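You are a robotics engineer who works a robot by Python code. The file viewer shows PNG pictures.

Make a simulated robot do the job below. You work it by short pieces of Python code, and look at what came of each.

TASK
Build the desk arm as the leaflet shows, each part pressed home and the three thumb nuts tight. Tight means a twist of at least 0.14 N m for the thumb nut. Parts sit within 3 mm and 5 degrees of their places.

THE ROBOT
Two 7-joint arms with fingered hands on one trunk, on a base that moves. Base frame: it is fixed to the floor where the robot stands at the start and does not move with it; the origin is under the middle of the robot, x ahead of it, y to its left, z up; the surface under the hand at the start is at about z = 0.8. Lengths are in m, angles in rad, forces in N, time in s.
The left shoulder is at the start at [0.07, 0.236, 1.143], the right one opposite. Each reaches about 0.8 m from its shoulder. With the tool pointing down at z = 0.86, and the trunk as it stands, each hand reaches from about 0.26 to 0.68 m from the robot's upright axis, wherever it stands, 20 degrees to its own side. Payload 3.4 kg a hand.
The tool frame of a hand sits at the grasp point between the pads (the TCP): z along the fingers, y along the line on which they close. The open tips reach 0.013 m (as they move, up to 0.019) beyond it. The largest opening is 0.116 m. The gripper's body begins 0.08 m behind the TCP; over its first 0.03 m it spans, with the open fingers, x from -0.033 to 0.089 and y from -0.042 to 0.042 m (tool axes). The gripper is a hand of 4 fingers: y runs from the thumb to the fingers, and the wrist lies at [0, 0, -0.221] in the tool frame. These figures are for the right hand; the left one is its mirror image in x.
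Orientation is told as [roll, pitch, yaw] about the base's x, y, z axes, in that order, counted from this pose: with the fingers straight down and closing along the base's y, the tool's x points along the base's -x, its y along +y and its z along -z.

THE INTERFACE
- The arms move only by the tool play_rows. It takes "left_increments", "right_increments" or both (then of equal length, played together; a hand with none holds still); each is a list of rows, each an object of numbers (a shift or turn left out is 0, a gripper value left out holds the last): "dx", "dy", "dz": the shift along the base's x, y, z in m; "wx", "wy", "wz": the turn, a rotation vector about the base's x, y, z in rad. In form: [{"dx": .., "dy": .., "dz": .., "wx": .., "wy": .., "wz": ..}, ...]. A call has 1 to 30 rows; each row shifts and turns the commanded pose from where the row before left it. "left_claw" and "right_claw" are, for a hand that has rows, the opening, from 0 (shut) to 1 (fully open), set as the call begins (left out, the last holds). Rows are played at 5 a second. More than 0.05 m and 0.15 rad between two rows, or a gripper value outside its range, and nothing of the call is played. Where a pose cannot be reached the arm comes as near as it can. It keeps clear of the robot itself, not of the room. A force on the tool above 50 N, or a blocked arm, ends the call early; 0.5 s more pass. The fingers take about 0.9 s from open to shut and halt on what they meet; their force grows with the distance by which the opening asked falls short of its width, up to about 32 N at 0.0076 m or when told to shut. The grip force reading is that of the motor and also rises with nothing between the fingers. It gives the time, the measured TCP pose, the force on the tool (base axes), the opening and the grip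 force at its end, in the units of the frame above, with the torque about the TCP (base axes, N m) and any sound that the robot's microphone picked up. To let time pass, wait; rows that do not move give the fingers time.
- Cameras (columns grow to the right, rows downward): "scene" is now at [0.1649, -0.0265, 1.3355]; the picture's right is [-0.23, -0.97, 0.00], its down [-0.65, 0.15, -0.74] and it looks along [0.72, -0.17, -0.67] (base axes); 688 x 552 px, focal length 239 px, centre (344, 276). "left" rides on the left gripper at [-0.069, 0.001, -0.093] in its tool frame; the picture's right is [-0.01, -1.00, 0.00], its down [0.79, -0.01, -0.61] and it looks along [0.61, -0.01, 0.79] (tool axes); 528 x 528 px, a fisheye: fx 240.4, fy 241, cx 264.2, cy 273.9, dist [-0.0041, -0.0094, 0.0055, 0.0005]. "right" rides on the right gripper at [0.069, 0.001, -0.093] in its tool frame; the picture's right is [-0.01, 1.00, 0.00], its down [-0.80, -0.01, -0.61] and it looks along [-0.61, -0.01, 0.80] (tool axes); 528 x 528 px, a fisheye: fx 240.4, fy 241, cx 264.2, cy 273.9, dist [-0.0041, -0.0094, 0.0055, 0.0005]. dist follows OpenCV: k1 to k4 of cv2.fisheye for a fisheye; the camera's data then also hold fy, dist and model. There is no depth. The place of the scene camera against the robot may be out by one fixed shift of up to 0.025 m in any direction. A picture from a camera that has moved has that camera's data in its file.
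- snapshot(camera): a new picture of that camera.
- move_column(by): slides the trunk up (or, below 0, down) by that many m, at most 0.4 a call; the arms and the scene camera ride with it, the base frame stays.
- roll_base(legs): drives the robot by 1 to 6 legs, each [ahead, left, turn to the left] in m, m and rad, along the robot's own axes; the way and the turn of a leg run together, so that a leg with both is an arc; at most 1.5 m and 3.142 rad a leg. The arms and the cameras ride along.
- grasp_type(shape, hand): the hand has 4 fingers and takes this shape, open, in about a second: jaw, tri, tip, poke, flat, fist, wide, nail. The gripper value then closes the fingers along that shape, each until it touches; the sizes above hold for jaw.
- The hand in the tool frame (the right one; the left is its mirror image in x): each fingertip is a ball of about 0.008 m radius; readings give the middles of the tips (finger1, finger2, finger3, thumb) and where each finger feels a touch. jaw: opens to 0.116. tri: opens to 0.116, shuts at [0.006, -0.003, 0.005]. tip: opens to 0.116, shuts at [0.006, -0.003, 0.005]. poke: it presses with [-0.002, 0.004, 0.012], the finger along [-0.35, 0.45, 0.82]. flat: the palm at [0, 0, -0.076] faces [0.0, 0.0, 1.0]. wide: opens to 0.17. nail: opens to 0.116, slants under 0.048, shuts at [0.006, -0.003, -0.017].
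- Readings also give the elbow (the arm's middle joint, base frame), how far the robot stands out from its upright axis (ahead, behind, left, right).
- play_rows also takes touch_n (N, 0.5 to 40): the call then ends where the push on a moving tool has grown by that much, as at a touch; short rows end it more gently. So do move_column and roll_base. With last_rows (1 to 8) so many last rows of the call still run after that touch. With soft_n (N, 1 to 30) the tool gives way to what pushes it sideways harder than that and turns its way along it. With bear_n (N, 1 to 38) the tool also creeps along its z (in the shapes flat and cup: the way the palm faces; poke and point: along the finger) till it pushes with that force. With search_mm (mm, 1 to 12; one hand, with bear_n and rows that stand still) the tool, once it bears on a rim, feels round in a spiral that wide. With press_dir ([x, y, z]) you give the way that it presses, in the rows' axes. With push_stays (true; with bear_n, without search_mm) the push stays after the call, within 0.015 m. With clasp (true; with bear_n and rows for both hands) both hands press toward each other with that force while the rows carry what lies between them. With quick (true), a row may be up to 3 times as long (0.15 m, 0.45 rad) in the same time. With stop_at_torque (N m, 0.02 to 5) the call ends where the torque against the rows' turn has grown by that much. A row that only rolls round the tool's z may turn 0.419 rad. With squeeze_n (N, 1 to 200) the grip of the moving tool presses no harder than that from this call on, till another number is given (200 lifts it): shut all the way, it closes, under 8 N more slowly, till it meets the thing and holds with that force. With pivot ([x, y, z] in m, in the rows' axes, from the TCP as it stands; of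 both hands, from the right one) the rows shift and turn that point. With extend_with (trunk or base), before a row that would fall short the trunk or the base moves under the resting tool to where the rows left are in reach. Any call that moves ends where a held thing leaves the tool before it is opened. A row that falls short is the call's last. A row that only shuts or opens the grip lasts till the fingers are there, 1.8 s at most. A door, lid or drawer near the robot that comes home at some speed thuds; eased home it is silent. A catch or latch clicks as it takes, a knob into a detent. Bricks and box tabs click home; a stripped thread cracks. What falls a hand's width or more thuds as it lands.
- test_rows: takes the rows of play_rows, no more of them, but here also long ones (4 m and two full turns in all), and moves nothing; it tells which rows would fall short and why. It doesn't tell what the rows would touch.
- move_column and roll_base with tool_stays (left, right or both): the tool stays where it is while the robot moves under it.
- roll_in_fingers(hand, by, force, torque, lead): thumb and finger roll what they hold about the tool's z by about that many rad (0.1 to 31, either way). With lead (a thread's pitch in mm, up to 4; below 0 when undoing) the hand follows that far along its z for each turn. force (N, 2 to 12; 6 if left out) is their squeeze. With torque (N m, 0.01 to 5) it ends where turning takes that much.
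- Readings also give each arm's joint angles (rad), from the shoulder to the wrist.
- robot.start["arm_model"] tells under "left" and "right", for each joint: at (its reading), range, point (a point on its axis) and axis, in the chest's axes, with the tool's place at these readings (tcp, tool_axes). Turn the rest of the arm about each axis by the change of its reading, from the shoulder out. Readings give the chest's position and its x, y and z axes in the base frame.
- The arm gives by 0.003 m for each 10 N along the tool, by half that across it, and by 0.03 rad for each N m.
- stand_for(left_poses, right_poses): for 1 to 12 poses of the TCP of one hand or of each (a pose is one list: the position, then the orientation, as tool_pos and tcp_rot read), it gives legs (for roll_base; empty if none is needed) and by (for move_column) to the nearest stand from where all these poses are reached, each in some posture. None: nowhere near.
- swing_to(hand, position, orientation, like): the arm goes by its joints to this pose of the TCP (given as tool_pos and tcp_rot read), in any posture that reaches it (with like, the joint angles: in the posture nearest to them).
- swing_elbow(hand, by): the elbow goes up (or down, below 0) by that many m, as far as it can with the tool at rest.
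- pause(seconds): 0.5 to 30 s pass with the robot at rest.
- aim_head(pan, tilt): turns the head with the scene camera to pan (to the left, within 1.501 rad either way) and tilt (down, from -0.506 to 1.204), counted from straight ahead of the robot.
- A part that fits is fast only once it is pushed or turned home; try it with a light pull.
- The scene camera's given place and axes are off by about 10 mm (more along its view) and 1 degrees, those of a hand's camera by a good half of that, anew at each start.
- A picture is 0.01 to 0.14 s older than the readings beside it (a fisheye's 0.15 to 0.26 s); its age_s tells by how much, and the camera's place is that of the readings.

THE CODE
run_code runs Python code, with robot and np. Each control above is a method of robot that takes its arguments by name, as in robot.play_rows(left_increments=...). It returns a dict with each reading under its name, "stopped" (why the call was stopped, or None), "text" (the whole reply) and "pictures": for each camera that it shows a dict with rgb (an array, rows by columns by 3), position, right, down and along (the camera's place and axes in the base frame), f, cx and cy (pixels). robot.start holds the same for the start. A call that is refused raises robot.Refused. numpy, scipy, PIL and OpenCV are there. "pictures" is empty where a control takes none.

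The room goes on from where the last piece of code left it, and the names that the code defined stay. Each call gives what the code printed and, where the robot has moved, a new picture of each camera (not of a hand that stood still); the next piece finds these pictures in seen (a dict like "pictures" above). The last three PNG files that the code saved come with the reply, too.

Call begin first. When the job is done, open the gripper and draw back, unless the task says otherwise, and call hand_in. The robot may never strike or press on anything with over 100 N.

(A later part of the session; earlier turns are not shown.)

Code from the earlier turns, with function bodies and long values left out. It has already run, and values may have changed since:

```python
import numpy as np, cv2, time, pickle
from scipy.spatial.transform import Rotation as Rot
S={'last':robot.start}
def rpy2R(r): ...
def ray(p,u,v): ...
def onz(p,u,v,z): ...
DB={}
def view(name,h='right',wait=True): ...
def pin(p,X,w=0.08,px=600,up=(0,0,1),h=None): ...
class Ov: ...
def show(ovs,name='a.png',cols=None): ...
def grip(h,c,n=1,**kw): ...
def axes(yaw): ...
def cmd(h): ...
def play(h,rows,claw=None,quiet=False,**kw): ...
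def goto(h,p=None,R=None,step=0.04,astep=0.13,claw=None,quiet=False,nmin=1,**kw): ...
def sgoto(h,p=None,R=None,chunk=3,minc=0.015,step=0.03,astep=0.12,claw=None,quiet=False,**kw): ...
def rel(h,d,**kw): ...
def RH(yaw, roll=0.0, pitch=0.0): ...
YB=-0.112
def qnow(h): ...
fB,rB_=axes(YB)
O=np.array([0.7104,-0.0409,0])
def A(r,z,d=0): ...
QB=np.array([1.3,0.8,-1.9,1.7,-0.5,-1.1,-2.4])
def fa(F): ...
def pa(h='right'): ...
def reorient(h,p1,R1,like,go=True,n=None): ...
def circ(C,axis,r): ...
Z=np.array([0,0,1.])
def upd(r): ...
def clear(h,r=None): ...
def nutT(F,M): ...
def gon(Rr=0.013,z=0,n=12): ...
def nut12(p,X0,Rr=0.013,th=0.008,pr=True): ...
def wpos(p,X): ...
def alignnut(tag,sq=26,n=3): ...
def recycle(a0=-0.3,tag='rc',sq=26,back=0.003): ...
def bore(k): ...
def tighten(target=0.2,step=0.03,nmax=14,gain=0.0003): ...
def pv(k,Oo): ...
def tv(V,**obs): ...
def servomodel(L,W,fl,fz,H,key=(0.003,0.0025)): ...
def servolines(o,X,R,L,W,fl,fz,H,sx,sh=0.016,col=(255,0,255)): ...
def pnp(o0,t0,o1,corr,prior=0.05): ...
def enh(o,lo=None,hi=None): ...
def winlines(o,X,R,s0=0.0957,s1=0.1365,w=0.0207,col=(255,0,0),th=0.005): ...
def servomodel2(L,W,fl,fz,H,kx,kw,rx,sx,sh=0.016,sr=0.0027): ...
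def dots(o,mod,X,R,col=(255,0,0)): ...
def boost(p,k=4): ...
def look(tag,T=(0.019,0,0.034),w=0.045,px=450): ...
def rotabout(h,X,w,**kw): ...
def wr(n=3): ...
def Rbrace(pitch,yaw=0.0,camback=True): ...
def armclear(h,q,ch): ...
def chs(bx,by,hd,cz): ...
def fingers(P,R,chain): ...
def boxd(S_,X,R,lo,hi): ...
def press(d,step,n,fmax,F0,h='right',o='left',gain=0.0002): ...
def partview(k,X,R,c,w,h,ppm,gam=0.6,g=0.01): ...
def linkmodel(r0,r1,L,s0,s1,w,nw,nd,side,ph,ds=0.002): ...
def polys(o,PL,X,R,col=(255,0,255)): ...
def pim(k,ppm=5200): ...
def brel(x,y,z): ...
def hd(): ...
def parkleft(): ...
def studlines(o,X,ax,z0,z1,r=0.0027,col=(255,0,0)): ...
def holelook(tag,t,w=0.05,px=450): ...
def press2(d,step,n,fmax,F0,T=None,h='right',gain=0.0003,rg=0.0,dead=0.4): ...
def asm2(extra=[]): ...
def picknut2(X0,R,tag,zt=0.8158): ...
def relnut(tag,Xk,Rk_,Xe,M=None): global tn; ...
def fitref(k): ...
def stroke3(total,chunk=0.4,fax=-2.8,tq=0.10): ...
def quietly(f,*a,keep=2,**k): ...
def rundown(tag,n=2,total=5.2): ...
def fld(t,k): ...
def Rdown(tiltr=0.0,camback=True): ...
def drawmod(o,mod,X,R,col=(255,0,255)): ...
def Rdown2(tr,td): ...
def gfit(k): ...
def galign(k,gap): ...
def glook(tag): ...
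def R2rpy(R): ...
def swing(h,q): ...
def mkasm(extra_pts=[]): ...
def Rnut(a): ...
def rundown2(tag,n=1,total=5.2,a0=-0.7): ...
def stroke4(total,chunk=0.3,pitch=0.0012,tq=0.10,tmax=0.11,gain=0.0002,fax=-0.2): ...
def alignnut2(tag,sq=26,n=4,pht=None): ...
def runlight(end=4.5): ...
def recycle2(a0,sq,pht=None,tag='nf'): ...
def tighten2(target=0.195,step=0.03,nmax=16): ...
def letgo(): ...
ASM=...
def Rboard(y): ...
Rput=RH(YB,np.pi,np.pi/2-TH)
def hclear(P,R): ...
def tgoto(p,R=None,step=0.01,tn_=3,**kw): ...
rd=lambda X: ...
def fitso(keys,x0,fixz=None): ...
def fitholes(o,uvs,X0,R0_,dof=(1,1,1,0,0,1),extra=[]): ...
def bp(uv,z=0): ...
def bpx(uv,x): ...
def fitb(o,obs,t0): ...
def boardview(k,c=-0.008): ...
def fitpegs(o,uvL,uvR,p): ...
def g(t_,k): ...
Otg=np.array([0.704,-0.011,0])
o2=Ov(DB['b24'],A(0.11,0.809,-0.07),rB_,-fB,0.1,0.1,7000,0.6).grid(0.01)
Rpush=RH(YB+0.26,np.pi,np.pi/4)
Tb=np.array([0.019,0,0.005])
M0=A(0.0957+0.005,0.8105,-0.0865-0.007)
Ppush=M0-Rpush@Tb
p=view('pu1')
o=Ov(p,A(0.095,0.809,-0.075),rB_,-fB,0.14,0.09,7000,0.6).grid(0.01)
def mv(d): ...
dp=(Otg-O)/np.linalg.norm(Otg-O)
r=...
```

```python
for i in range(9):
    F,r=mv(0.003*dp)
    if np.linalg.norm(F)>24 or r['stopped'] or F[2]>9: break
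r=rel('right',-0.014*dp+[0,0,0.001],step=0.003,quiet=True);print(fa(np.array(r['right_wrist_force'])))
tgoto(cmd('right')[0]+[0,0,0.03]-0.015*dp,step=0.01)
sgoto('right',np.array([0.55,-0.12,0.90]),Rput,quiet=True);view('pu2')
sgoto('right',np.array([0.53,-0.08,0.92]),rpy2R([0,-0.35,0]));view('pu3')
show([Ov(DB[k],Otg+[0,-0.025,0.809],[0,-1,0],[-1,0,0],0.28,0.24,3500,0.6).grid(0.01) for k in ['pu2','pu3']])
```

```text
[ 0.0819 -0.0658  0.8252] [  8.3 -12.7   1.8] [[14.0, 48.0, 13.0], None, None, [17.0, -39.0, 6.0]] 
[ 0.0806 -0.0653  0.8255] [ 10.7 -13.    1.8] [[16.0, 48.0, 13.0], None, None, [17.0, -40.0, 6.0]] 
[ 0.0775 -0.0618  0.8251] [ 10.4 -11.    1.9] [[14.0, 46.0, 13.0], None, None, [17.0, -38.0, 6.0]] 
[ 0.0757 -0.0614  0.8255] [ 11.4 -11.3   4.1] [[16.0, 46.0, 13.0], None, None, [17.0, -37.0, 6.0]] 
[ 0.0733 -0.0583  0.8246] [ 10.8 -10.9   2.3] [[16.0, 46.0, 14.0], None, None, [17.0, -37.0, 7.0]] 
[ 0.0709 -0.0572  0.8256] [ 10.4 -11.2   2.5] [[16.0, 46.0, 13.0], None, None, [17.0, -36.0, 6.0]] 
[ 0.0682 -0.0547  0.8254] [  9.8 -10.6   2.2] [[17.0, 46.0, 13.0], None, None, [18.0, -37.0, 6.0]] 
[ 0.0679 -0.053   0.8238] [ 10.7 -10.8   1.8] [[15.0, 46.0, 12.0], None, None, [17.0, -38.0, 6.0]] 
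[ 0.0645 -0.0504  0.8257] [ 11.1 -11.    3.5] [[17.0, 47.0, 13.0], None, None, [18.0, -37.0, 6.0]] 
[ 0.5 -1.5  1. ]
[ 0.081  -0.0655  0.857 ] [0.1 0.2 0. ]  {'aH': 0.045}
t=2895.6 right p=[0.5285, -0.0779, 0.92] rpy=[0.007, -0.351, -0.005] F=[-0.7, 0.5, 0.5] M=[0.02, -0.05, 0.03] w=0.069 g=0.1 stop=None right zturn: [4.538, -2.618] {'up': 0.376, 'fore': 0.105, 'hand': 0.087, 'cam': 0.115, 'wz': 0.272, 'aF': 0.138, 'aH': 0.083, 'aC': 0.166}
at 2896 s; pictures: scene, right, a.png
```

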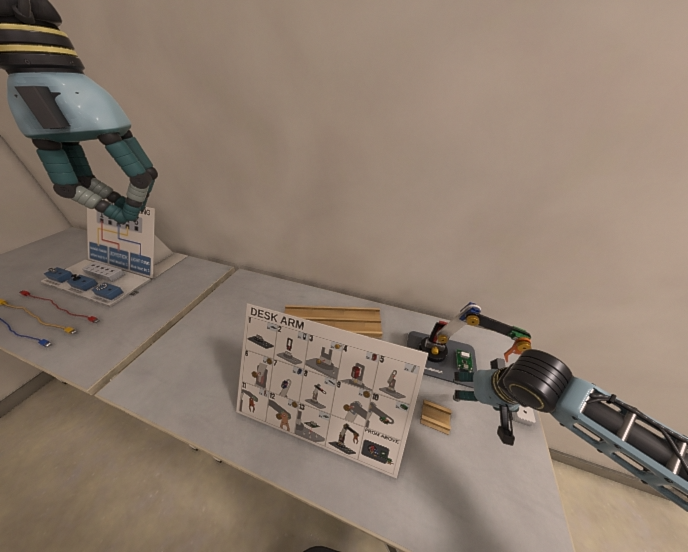

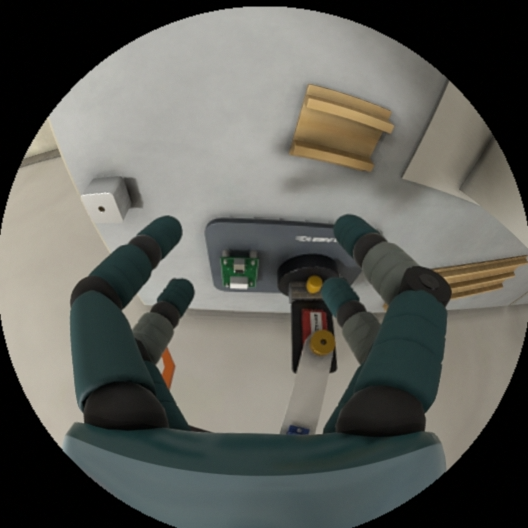

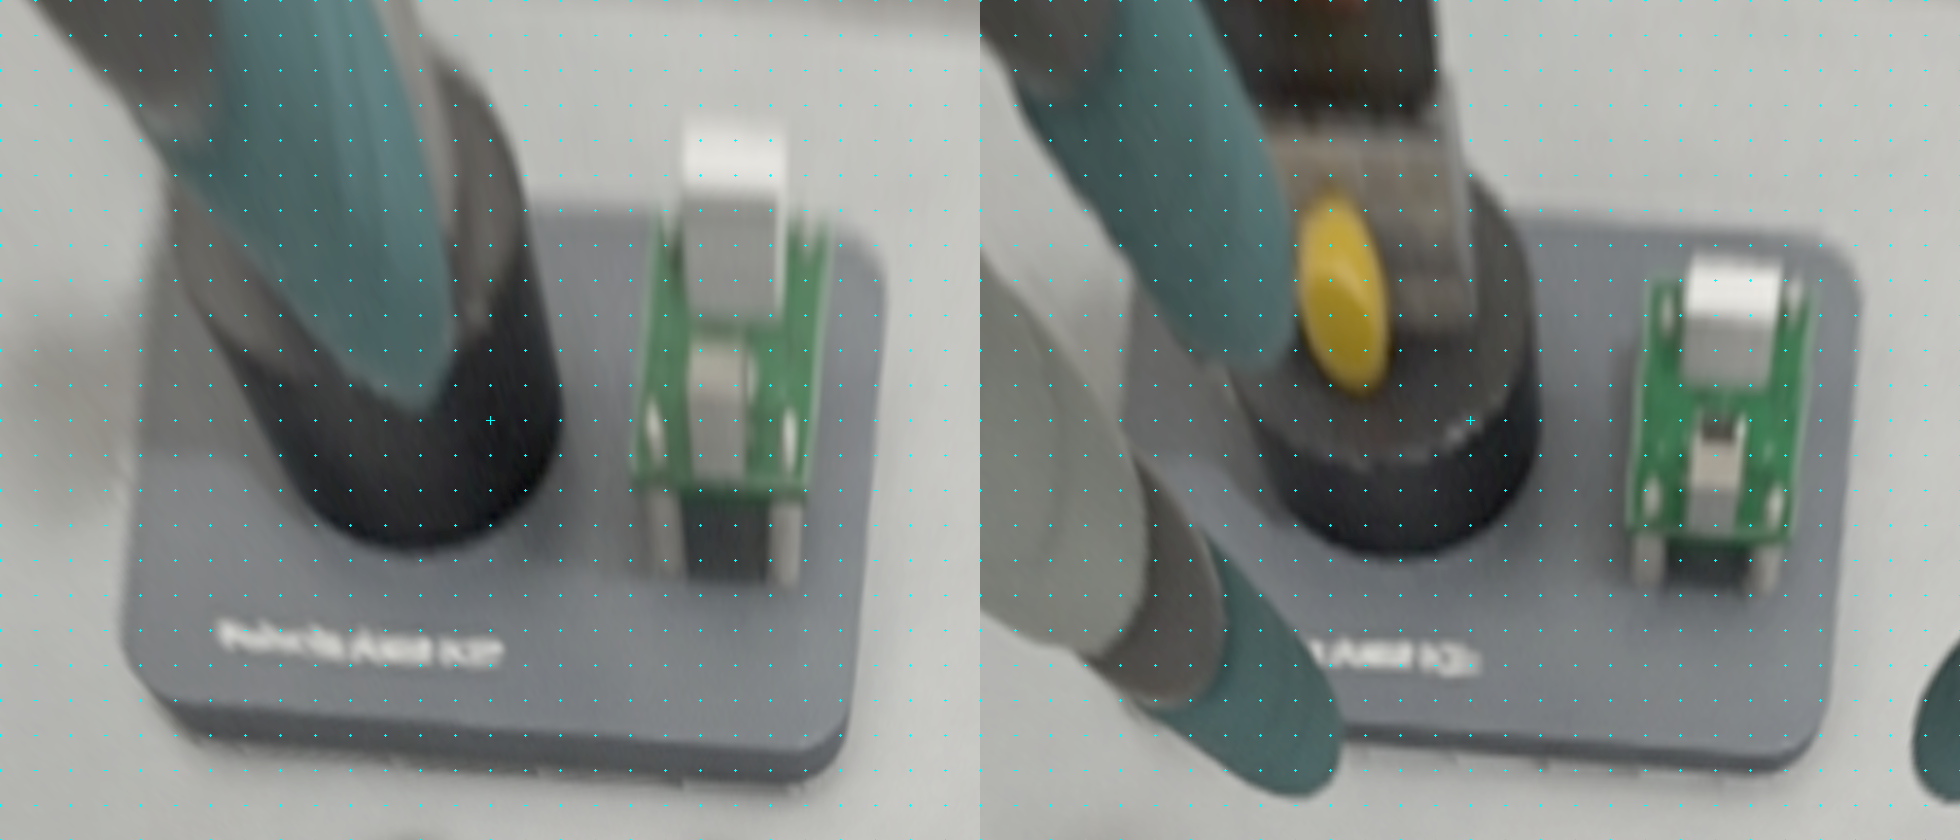

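```python
Oold,YBold=O.copy(),YB
dR=Rot.from_euler('z',-0.085-YB).as_matrix();On=np.array([0.707,-0.016,0])
ASM=(ASM-O)@dR.T+On
O=On;YB=-0.085;fB,rB_=axes(YB)
sgoto('right',np.array([0.585,-0.045,0.885]),rpy2R([0,-0.9,0.0]),claw=0.8);view('fin1')
for k in ['nn19','nn20','nn21','nn22','pn1','pn2','pn3','fin1']: print(k,np.round(DB[k]['position'],3))
def nv(k,O_,Y_):
    f,r=axes(Y_);return Ov(DB[k],O_+0.002*r-0.046*f+[0,0,0.915],r,-Z,0.07,0.10,7000,0.6)
show([nv('nn22',Oold,YBold),nv('pn3',Oold,YBold),nv('b22',Oold,YBold),nv('fin1',O,YB)])
```

```text
t=2898.2 right p=[0.5842, -0.0433, 0.8842] rpy=[-0.006, -0.894, 0.009] F=[-0.2, 0.5, 0.5] M=[0.0, -0.03, 0.0] w=0.0925 g=0.1 stop=None right zturn: [3.665, -3.665] {'up': 0.354, 'fore': 0.068, 'hand': 0.055, 'cam': 0.099, 'wz': 0.167, 'aF': 0.175, 'aH': 0.117, 'aC': 0.181}
nn19 [ 0.547 -0.074  0.888]
nn20 [0.55  0.014 0.909]
nn21 [0.551 0.016 0.908]
nn22 [0.552 0.015 0.917]
pn1 [ 0.517 -0.036  0.963]
pn2 [ 0.522 -0.098  0.966]
pn3 [ 0.57  -0.052  0.95 ]
fin1 [ 0.471 -0.042  0.89 ]
at 2899 s; pictures: scene, right, a.png
```

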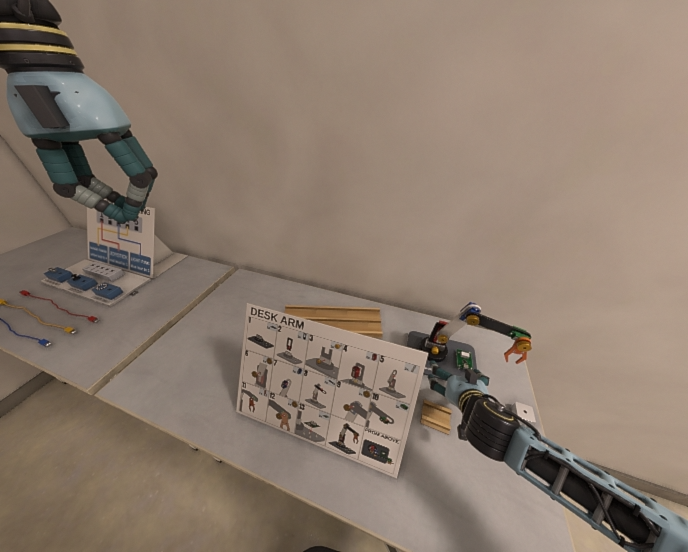

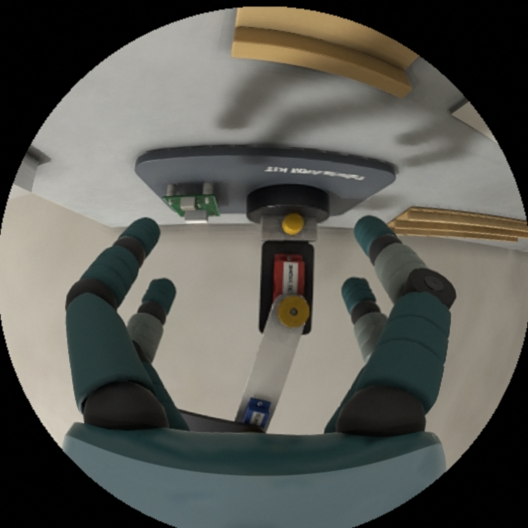

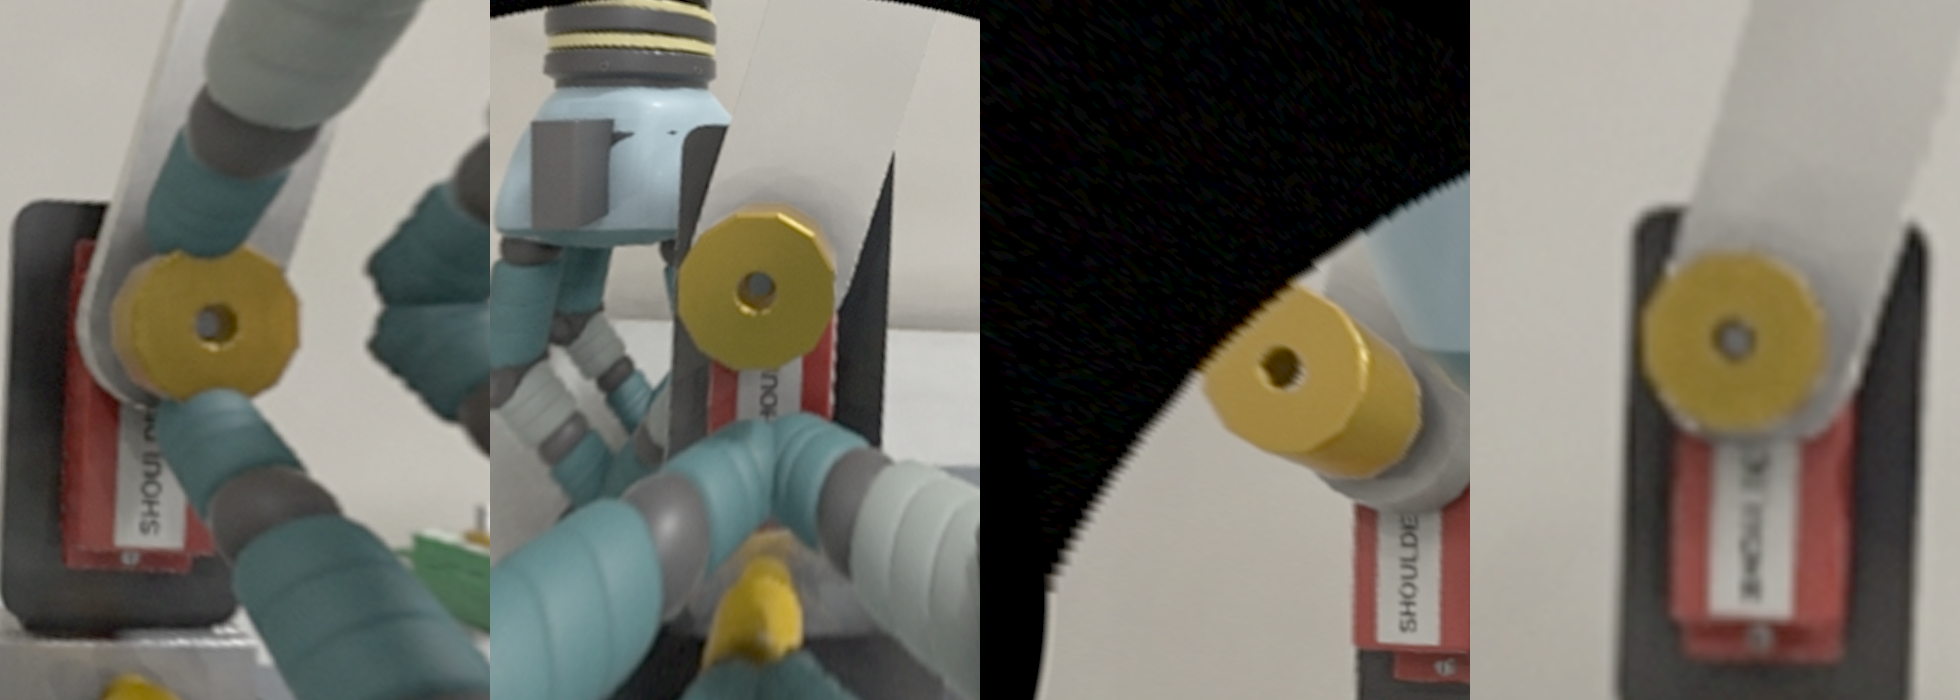

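```python
a=pim(4,16000);b=pim(14,16000);c=pim(3,16000);d=pim(2,16000)
print(a.shape)
def crop(im,cx,cy,w=480,h=400): return np.ascontiguousarray(im[cy-h//2:cy+h//2,cx-w//2:cx+w//2])
s=16000/5200
ims=[crop(a,int((1205-956)*s),int(420*s)),crop(b,310*2,565*2),crop(c,int((710-478)*s),int(300*s),640),crop(d,int(190*s),int(350*s))]
ims=[cv2.resize(i,None,fx=1.5,fy=1.5,interpolation=cv2.INTER_CUBIC) for i in ims]
show(ims,cols=2)
```

```text
(1600, 1472, 3)
at 2899 s; pictures: a.png
```

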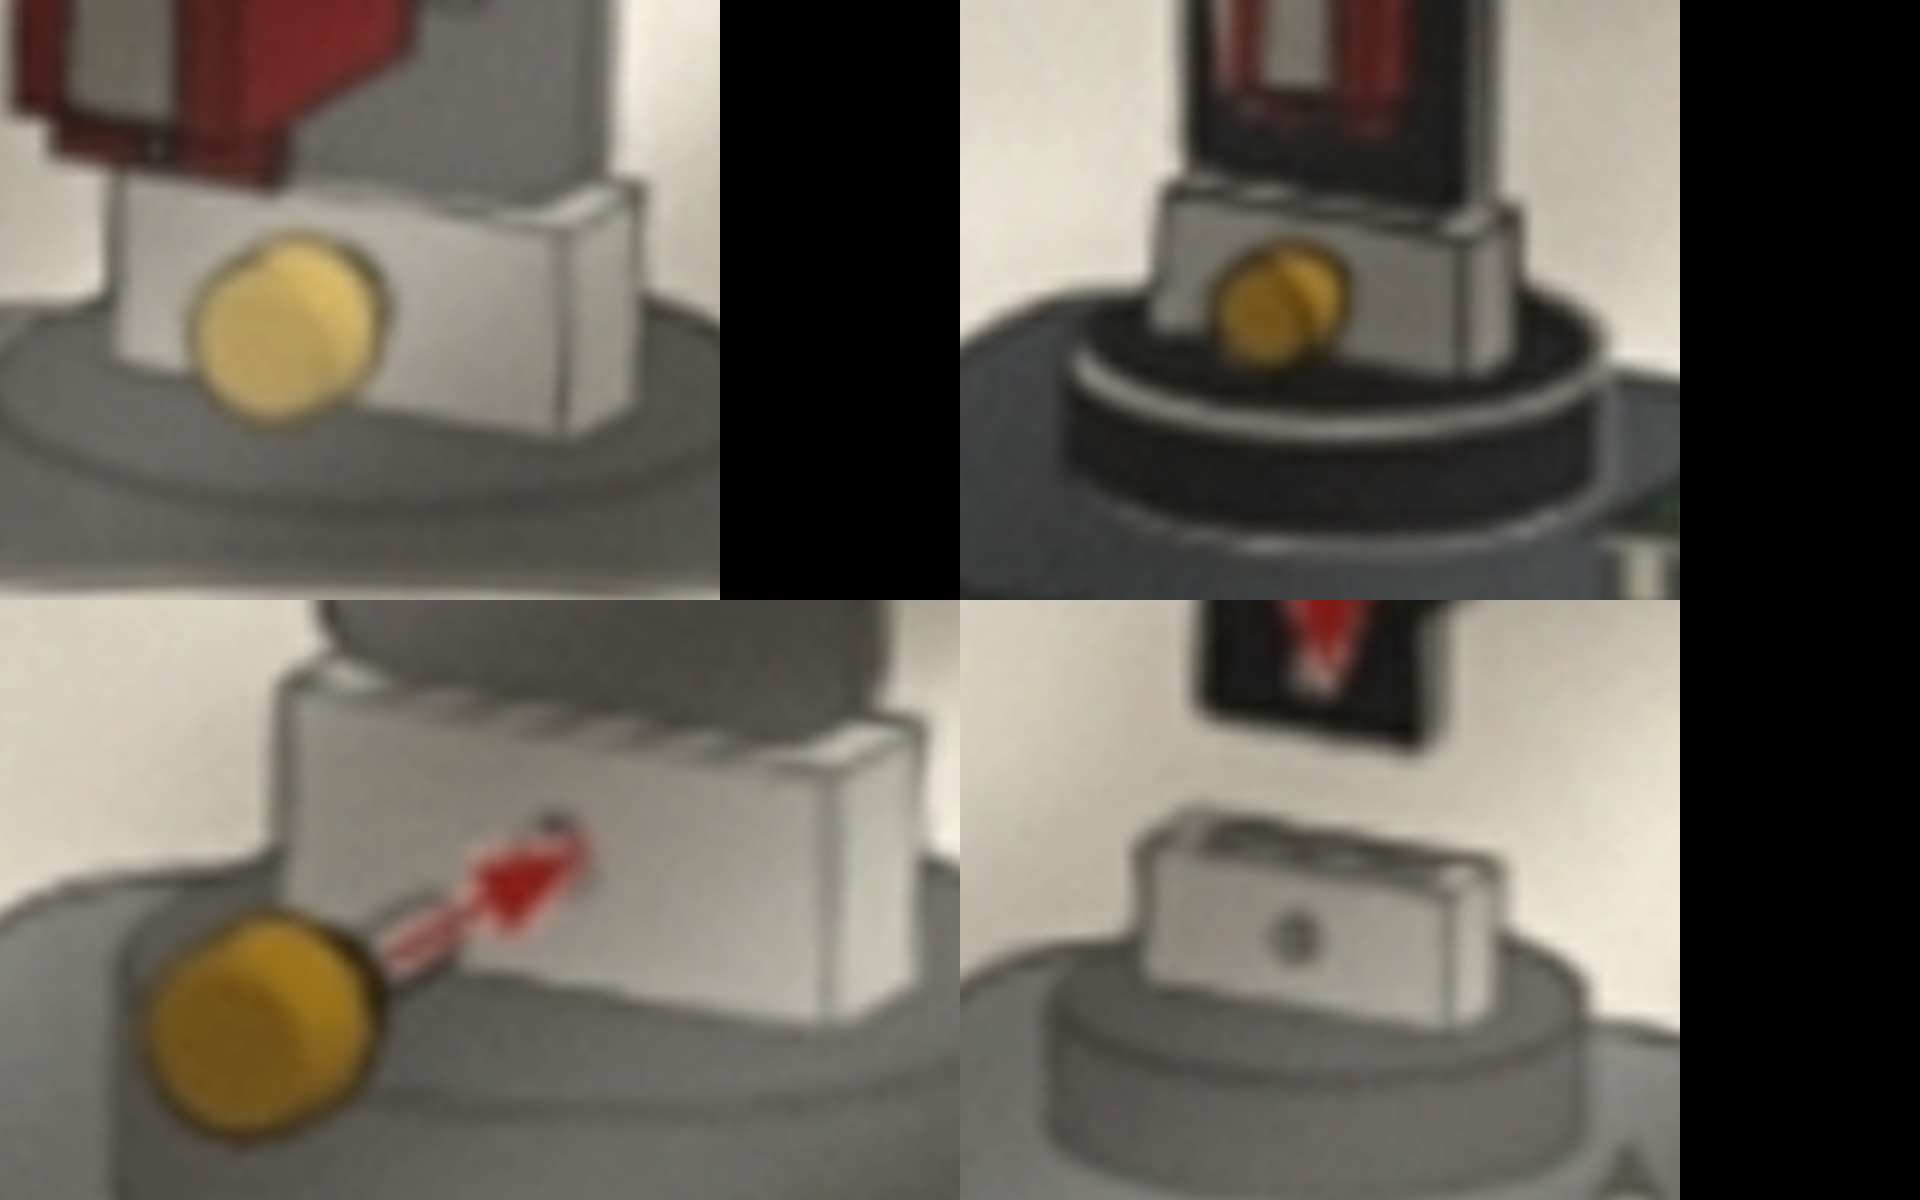

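```python
fo,ro=axes(YBold);Xp=Oold-0.015*fo+[0,0,0.842]
V={k:pin(DB[k],Xp,0.07,640) for k in ['b22','b20','s4','b4','b5']}
ro_=lambda X:np.round(np.array([(X-Oold)@ro,(X-Oold)@fo,X[2]])*1000,1)
show([V['b4'].grid(0.005),V['b5'].grid(0.005),V['b20']])
def onplane(k,uv,n,c):
    o_,d_=ray(*V[k].uv(*uv));return o_+d_*((c-o_@n)/(d_@n))
for k,hd_,c1,c2 in [('b20',(218,362),(543,472),(634,430)),('b22',(216,362),(537,468),(622,428))]:
    a_=onplane(k,c1,ro,Oold@ro+0.0235);b_=onplane(k,c2,ro,Oold@ro+0.0235);h_=onplane(k,hd_,ro,Oold@ro+0.0005)
    print(k,'socket front',ro_(a_),'back',ro_(b_),'head',ro_(h_))
```

```text
b20 socket front [ 23.5  -5.4 828.4] back [ 23.5  12.7 827.9] head [  0.5 -30.  840.9]
b22 socket front [ 23.5  -7.2 828.8] back [ 23.5   9.6 829.4] head [  0.5 -30.3 840.1]
at 2899 s; pictures: a.png
```

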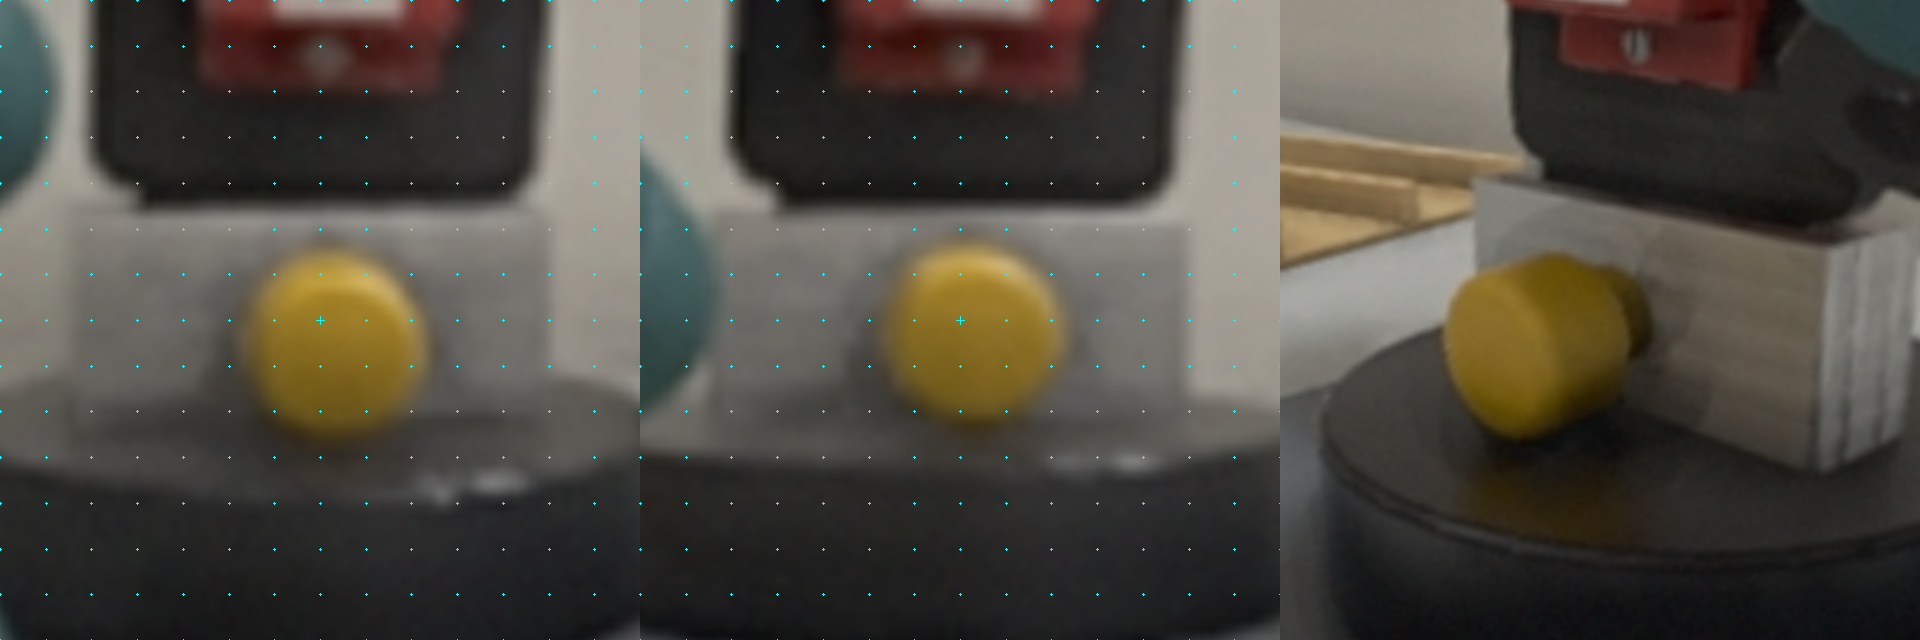

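```python
sgoto('right',np.array([0.52,-0.09,0.92]),rpy2R([0,-0.6,0.0]),quiet=True)
sgoto('right',np.array([0.44,-0.20,1.02]),rpy2R([0,-0.3,0.0]));print(qnow('right'))
reorient('right',np.array([0.46,-0.20,1.03]),RH(0.15,0,0.1),QB)
sgoto('right',A(0.075,0.975,-0.155),RH(YB+0.1,0,0.1),claw=1.0);view('fin2')
sgoto('right',A(0.10,1.09,-0.135),RH(YB+0.1,0,0.55));view('fin3')
show([pin(DB['fin2'],A(0.06,0.93,-0.04),0.34,950),pin(DB['fin3'],A(0.08,0.98,-0.04),0.30,950)])
```

```text
t=2902.0 right p=[0.4406, -0.2012, 1.0206] rpy=[-0.001, -0.304, 0.001] F=[0.5, 0.3, -0.6] M=[0.0, 0.04, 0.02] w=0.0925 g=0.1 stop=None right zturn: [3.665, -2.094] {'up': 0.419, 'fore': 0.28, 'hand': 0.216, 'cam': 0.272, 'wz': 0.375, 'aF': 0.277, 'aH': 0.191, 'aC': 0.255}
[ 0.853  1.538 -1.019  2.278  1.229 -1.236 -0.785]
q1 [ 1.25  1.66 -2.22  2.26 -1.29 -0.89 -2.27] err 0.0
leaf 0.248 asm 0.154 wrist z 1.055 right hand would fall short: row 8, 9, 10 (row 8: joint 4 at its end (1 is at the shoulder); short by 0.003 m and 0.07 rad; another posture of the arm reaches the last pose; with extend_with the robot looks for a place from which the rows are in reach)
Traceback (most recent call last):
  File "code318", line 3, in <module>
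    reorient('right',np.array([0.46,-0.20,1.03]),RH(0.15,0,0.1),QB)
    ~~~~~~~~^^^^^^^^^^^^^^^^^^^^^^^^^^^^^^^^^^^^^^^^^^^^^^^^^^^^^^^
  File "code44", line 16, in reorient
    assert 'every row is in reach' in t and dm>0.12 and da>0.12
           ^^^^^^^^^^^^^^^^^^^^^^^^^^^^^^^^^^^^^^^^^^^^^^^^^^^^
AssertionError
at 2902 s; pictures: scene, right
```

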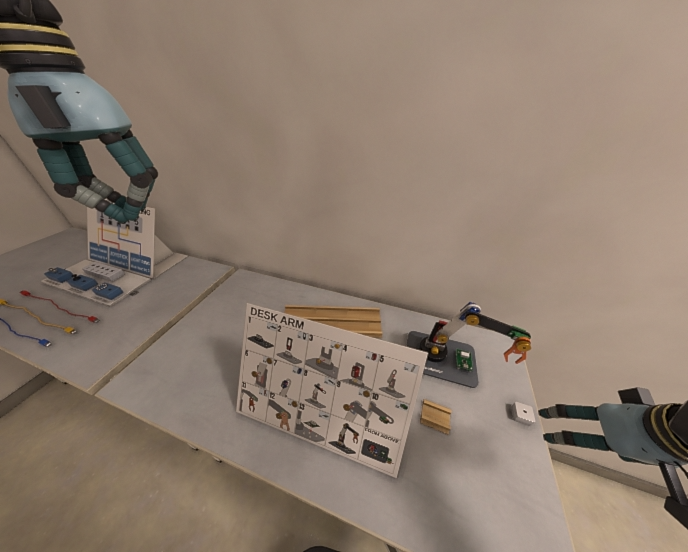

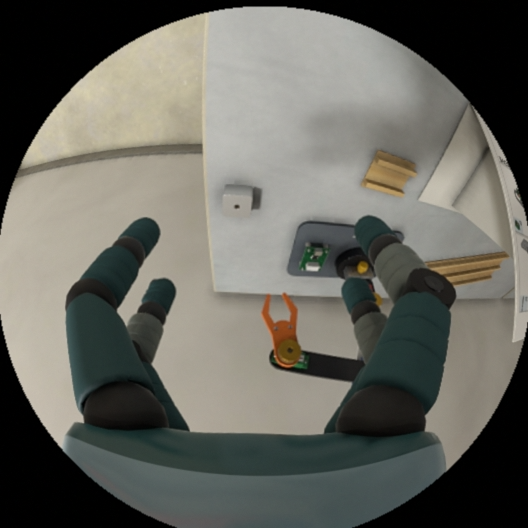

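```python
sgoto('right',np.array([0.50,-0.095,0.99]),rpy2R([0,-0.62,-0.03]),claw=1.0);view('fin2')
sgoto('right',np.array([0.52,-0.12,1.16]),rpy2R([0,-0.15,0.0]));view('fin3')
show([pin(DB['fin2'],A(0.065,0.93,-0.04),0.34,950),pin(DB['fin3'],A(0.07,0.96,-0.04),0.32,950)])
```

```text
t=2904.0 right p=[0.4995, -0.0962, 0.9906] rpy=[-0.001, -0.616, -0.028] F=[-0.6, 0.4, 0.3] M=[-0.02, -0.01, 0.03] w=0.1162 g=0.0 stop=None right zturn: [4.538, -2.793] {'up': 0.41, 'fore': 0.172, 'hand': 0.105, 'cam': 0.146, 'wz': 0.315, 'aF': 0.243, 'aH': 0.151, 'aC': 0.208}
t=2906.7 right p=[0.5207, -0.1191, 1.1599] rpy=[0.005, -0.15, -0.002] F=[-0.3, -0.4, 1.0] M=[0.01, 0.03, 0.01] w=0.1162 g=0.1 stop=None right zturn: [3.665, -2.269] {'up': 0.387, 'fore': 0.306, 'hand': 0.169, 'cam': 0.228, 'wz': 0.522, 'aF': 0.323, 'aH': 0.225, 'aC': 0.267}
at 2907 s; pictures: scene, right, a.png
```

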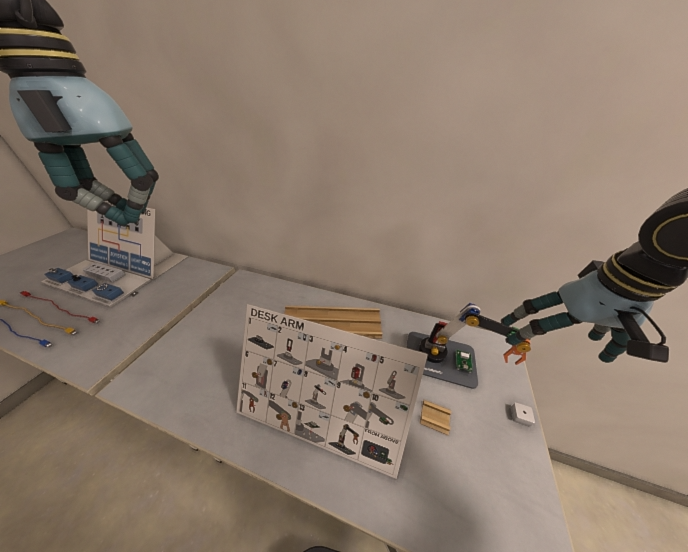

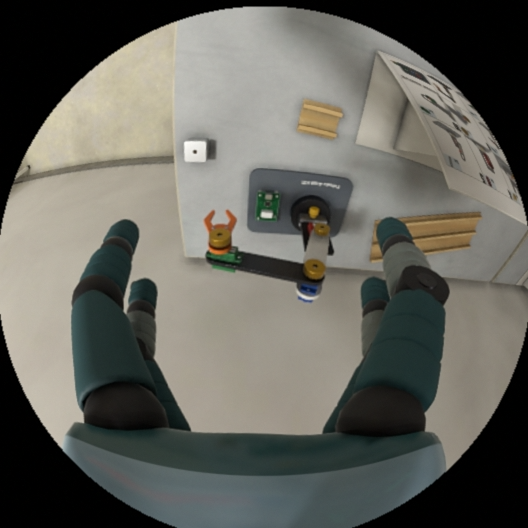

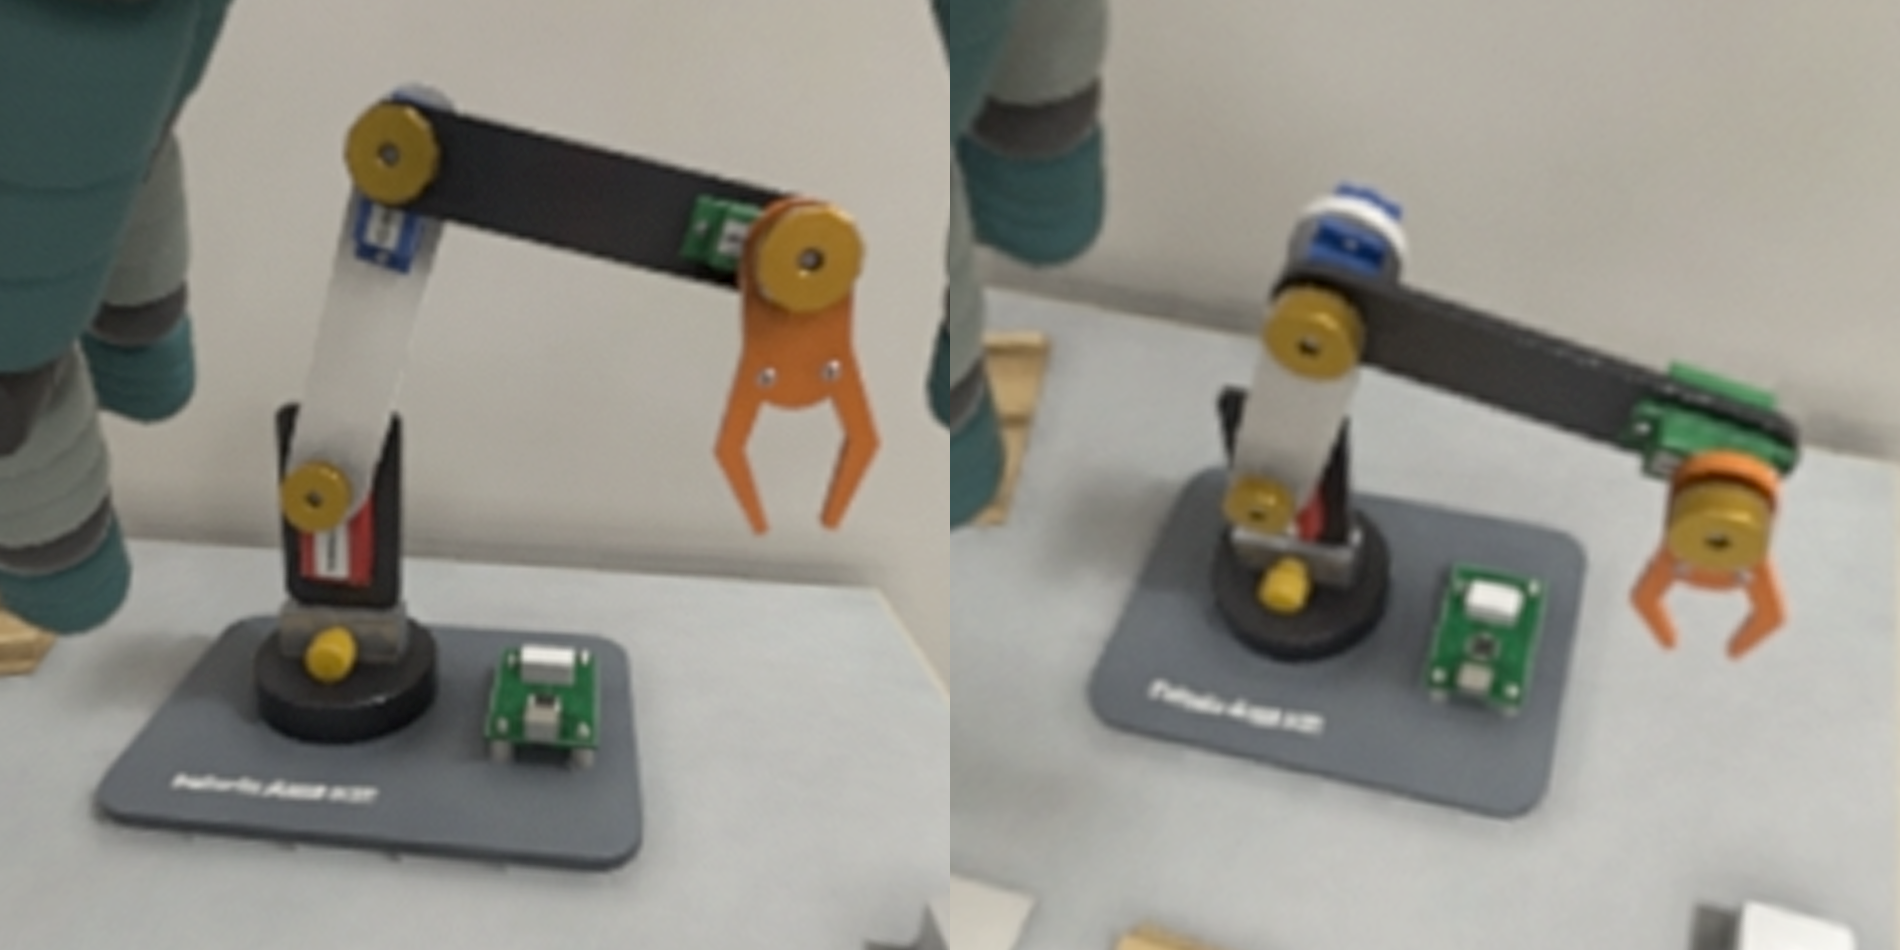

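```python
sgoto('right',np.array([0.42,-0.22,1.15]),rpy2R([0,-0.1,0.0]))
grip('left',1.0,n=5,squeeze_n=200)
r=upd(robot.pause(seconds=5));print(r['right_mean force'],r['left_mean force'],r['right_gripper_width'],r['left_gripper_width'],clear('right'),clear('left'))
p=view('fin4','scene');view('fin5')
show([pin(p,A(0.05,0.92,-0.04),0.5,900),pin(DB['fin5'],A(0.05,0.92,-0.04),0.5,900)])
```

```text
t=2909.3 right p=[0.4211, -0.2199, 1.1492] rpy=[0.004, -0.1, -0.001] F=[0.5, 0.5, 0.1] M=[-0.02, 0.01, -0.02] w=0.1162 g=0.1 stop=None right zturn: [3.84, -2.094] {'up': 0.418, 'fore': 0.371, 'hand': 0.263, 'cam': 0.333, 'wz': 0.513, 'aF': 0.372, 'aH': 0.28, 'aC': 0.332}
t=2911.7 left p=[0.4361, 0.508, 1.3476] rpy=[-0.039, 0.044, 0.571] F=[0.4, 0.7, -0.3] M=[0.0, -0.01, 0.0] w=0.1159 g=0.0 stop=None left_mean force: [-0.15, 0.15, -0.02] | right_mean force: [0.06, 0.1, 0.17] | left zturn: [2.269, -3.665]
[0.0, 0.03, -0.03] [0.04, 0.11, 0.0] 0.1162 0.1159 {'up': 0.417, 'fore': 0.371, 'hand': 0.263, 'cam': 0.333, 'wz': 0.513, 'aF': 0.372, 'aH': 0.28, 'aC': 0.332} {'up': 0.411, 'fore': 0.443, 'hand': 0.287, 'cam': 0.353, 'wz': 0.712, 'aF': 0.74, 'aH': 0.673, 'aC': 0.7}
at 2918 s; pictures: scene, right, left, a.png
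```

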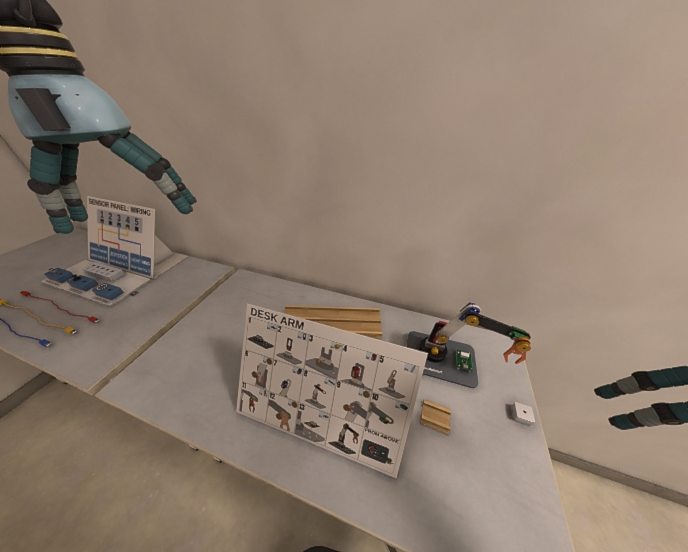

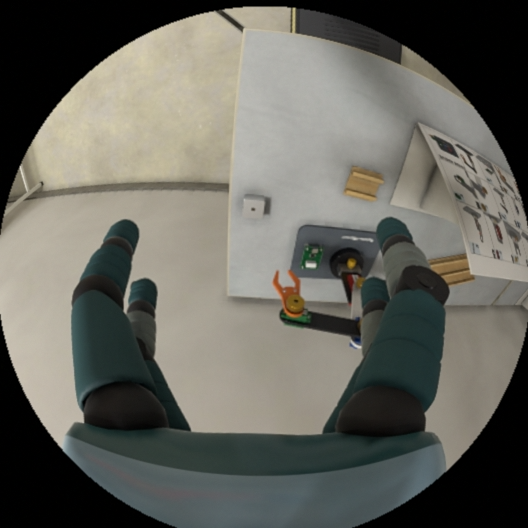

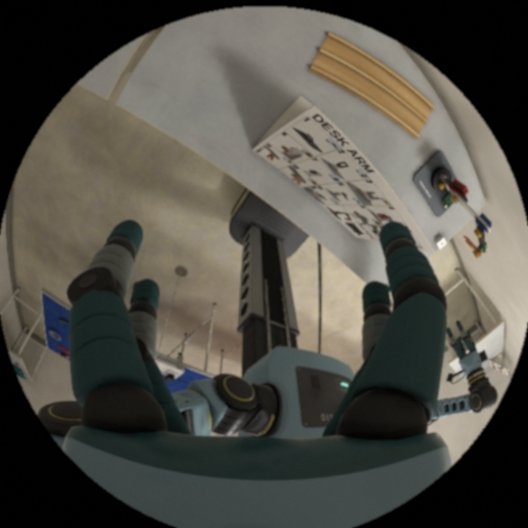

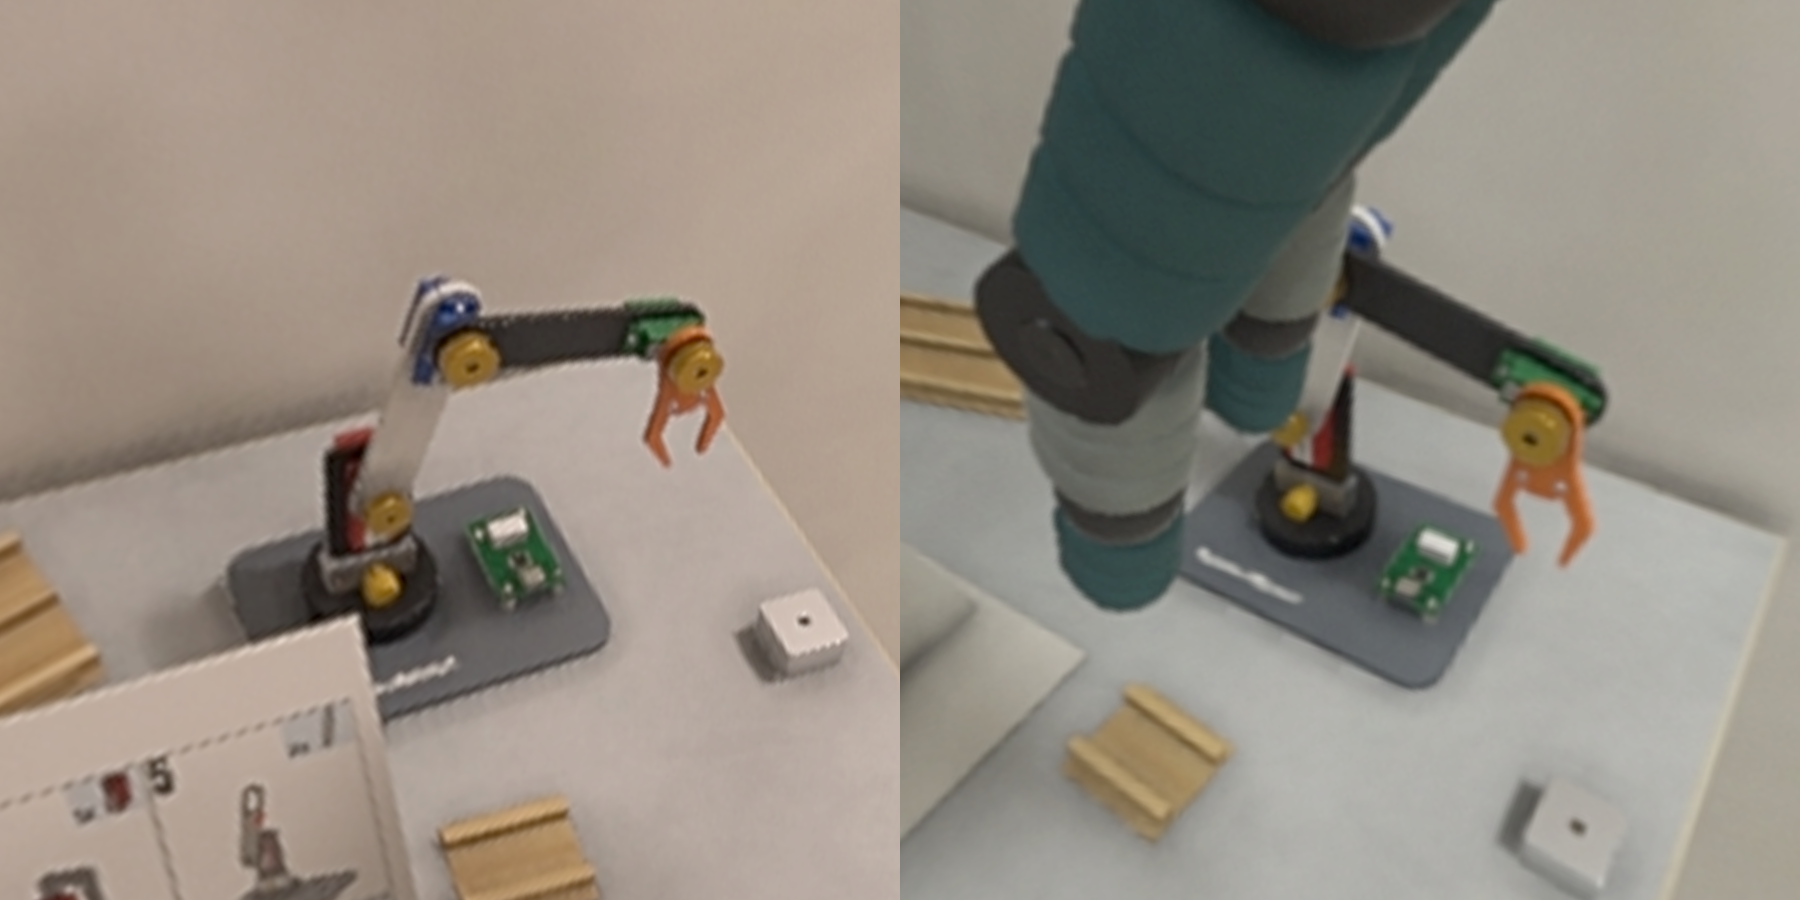

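Request:
hand_in()

```text
Handed in.
```

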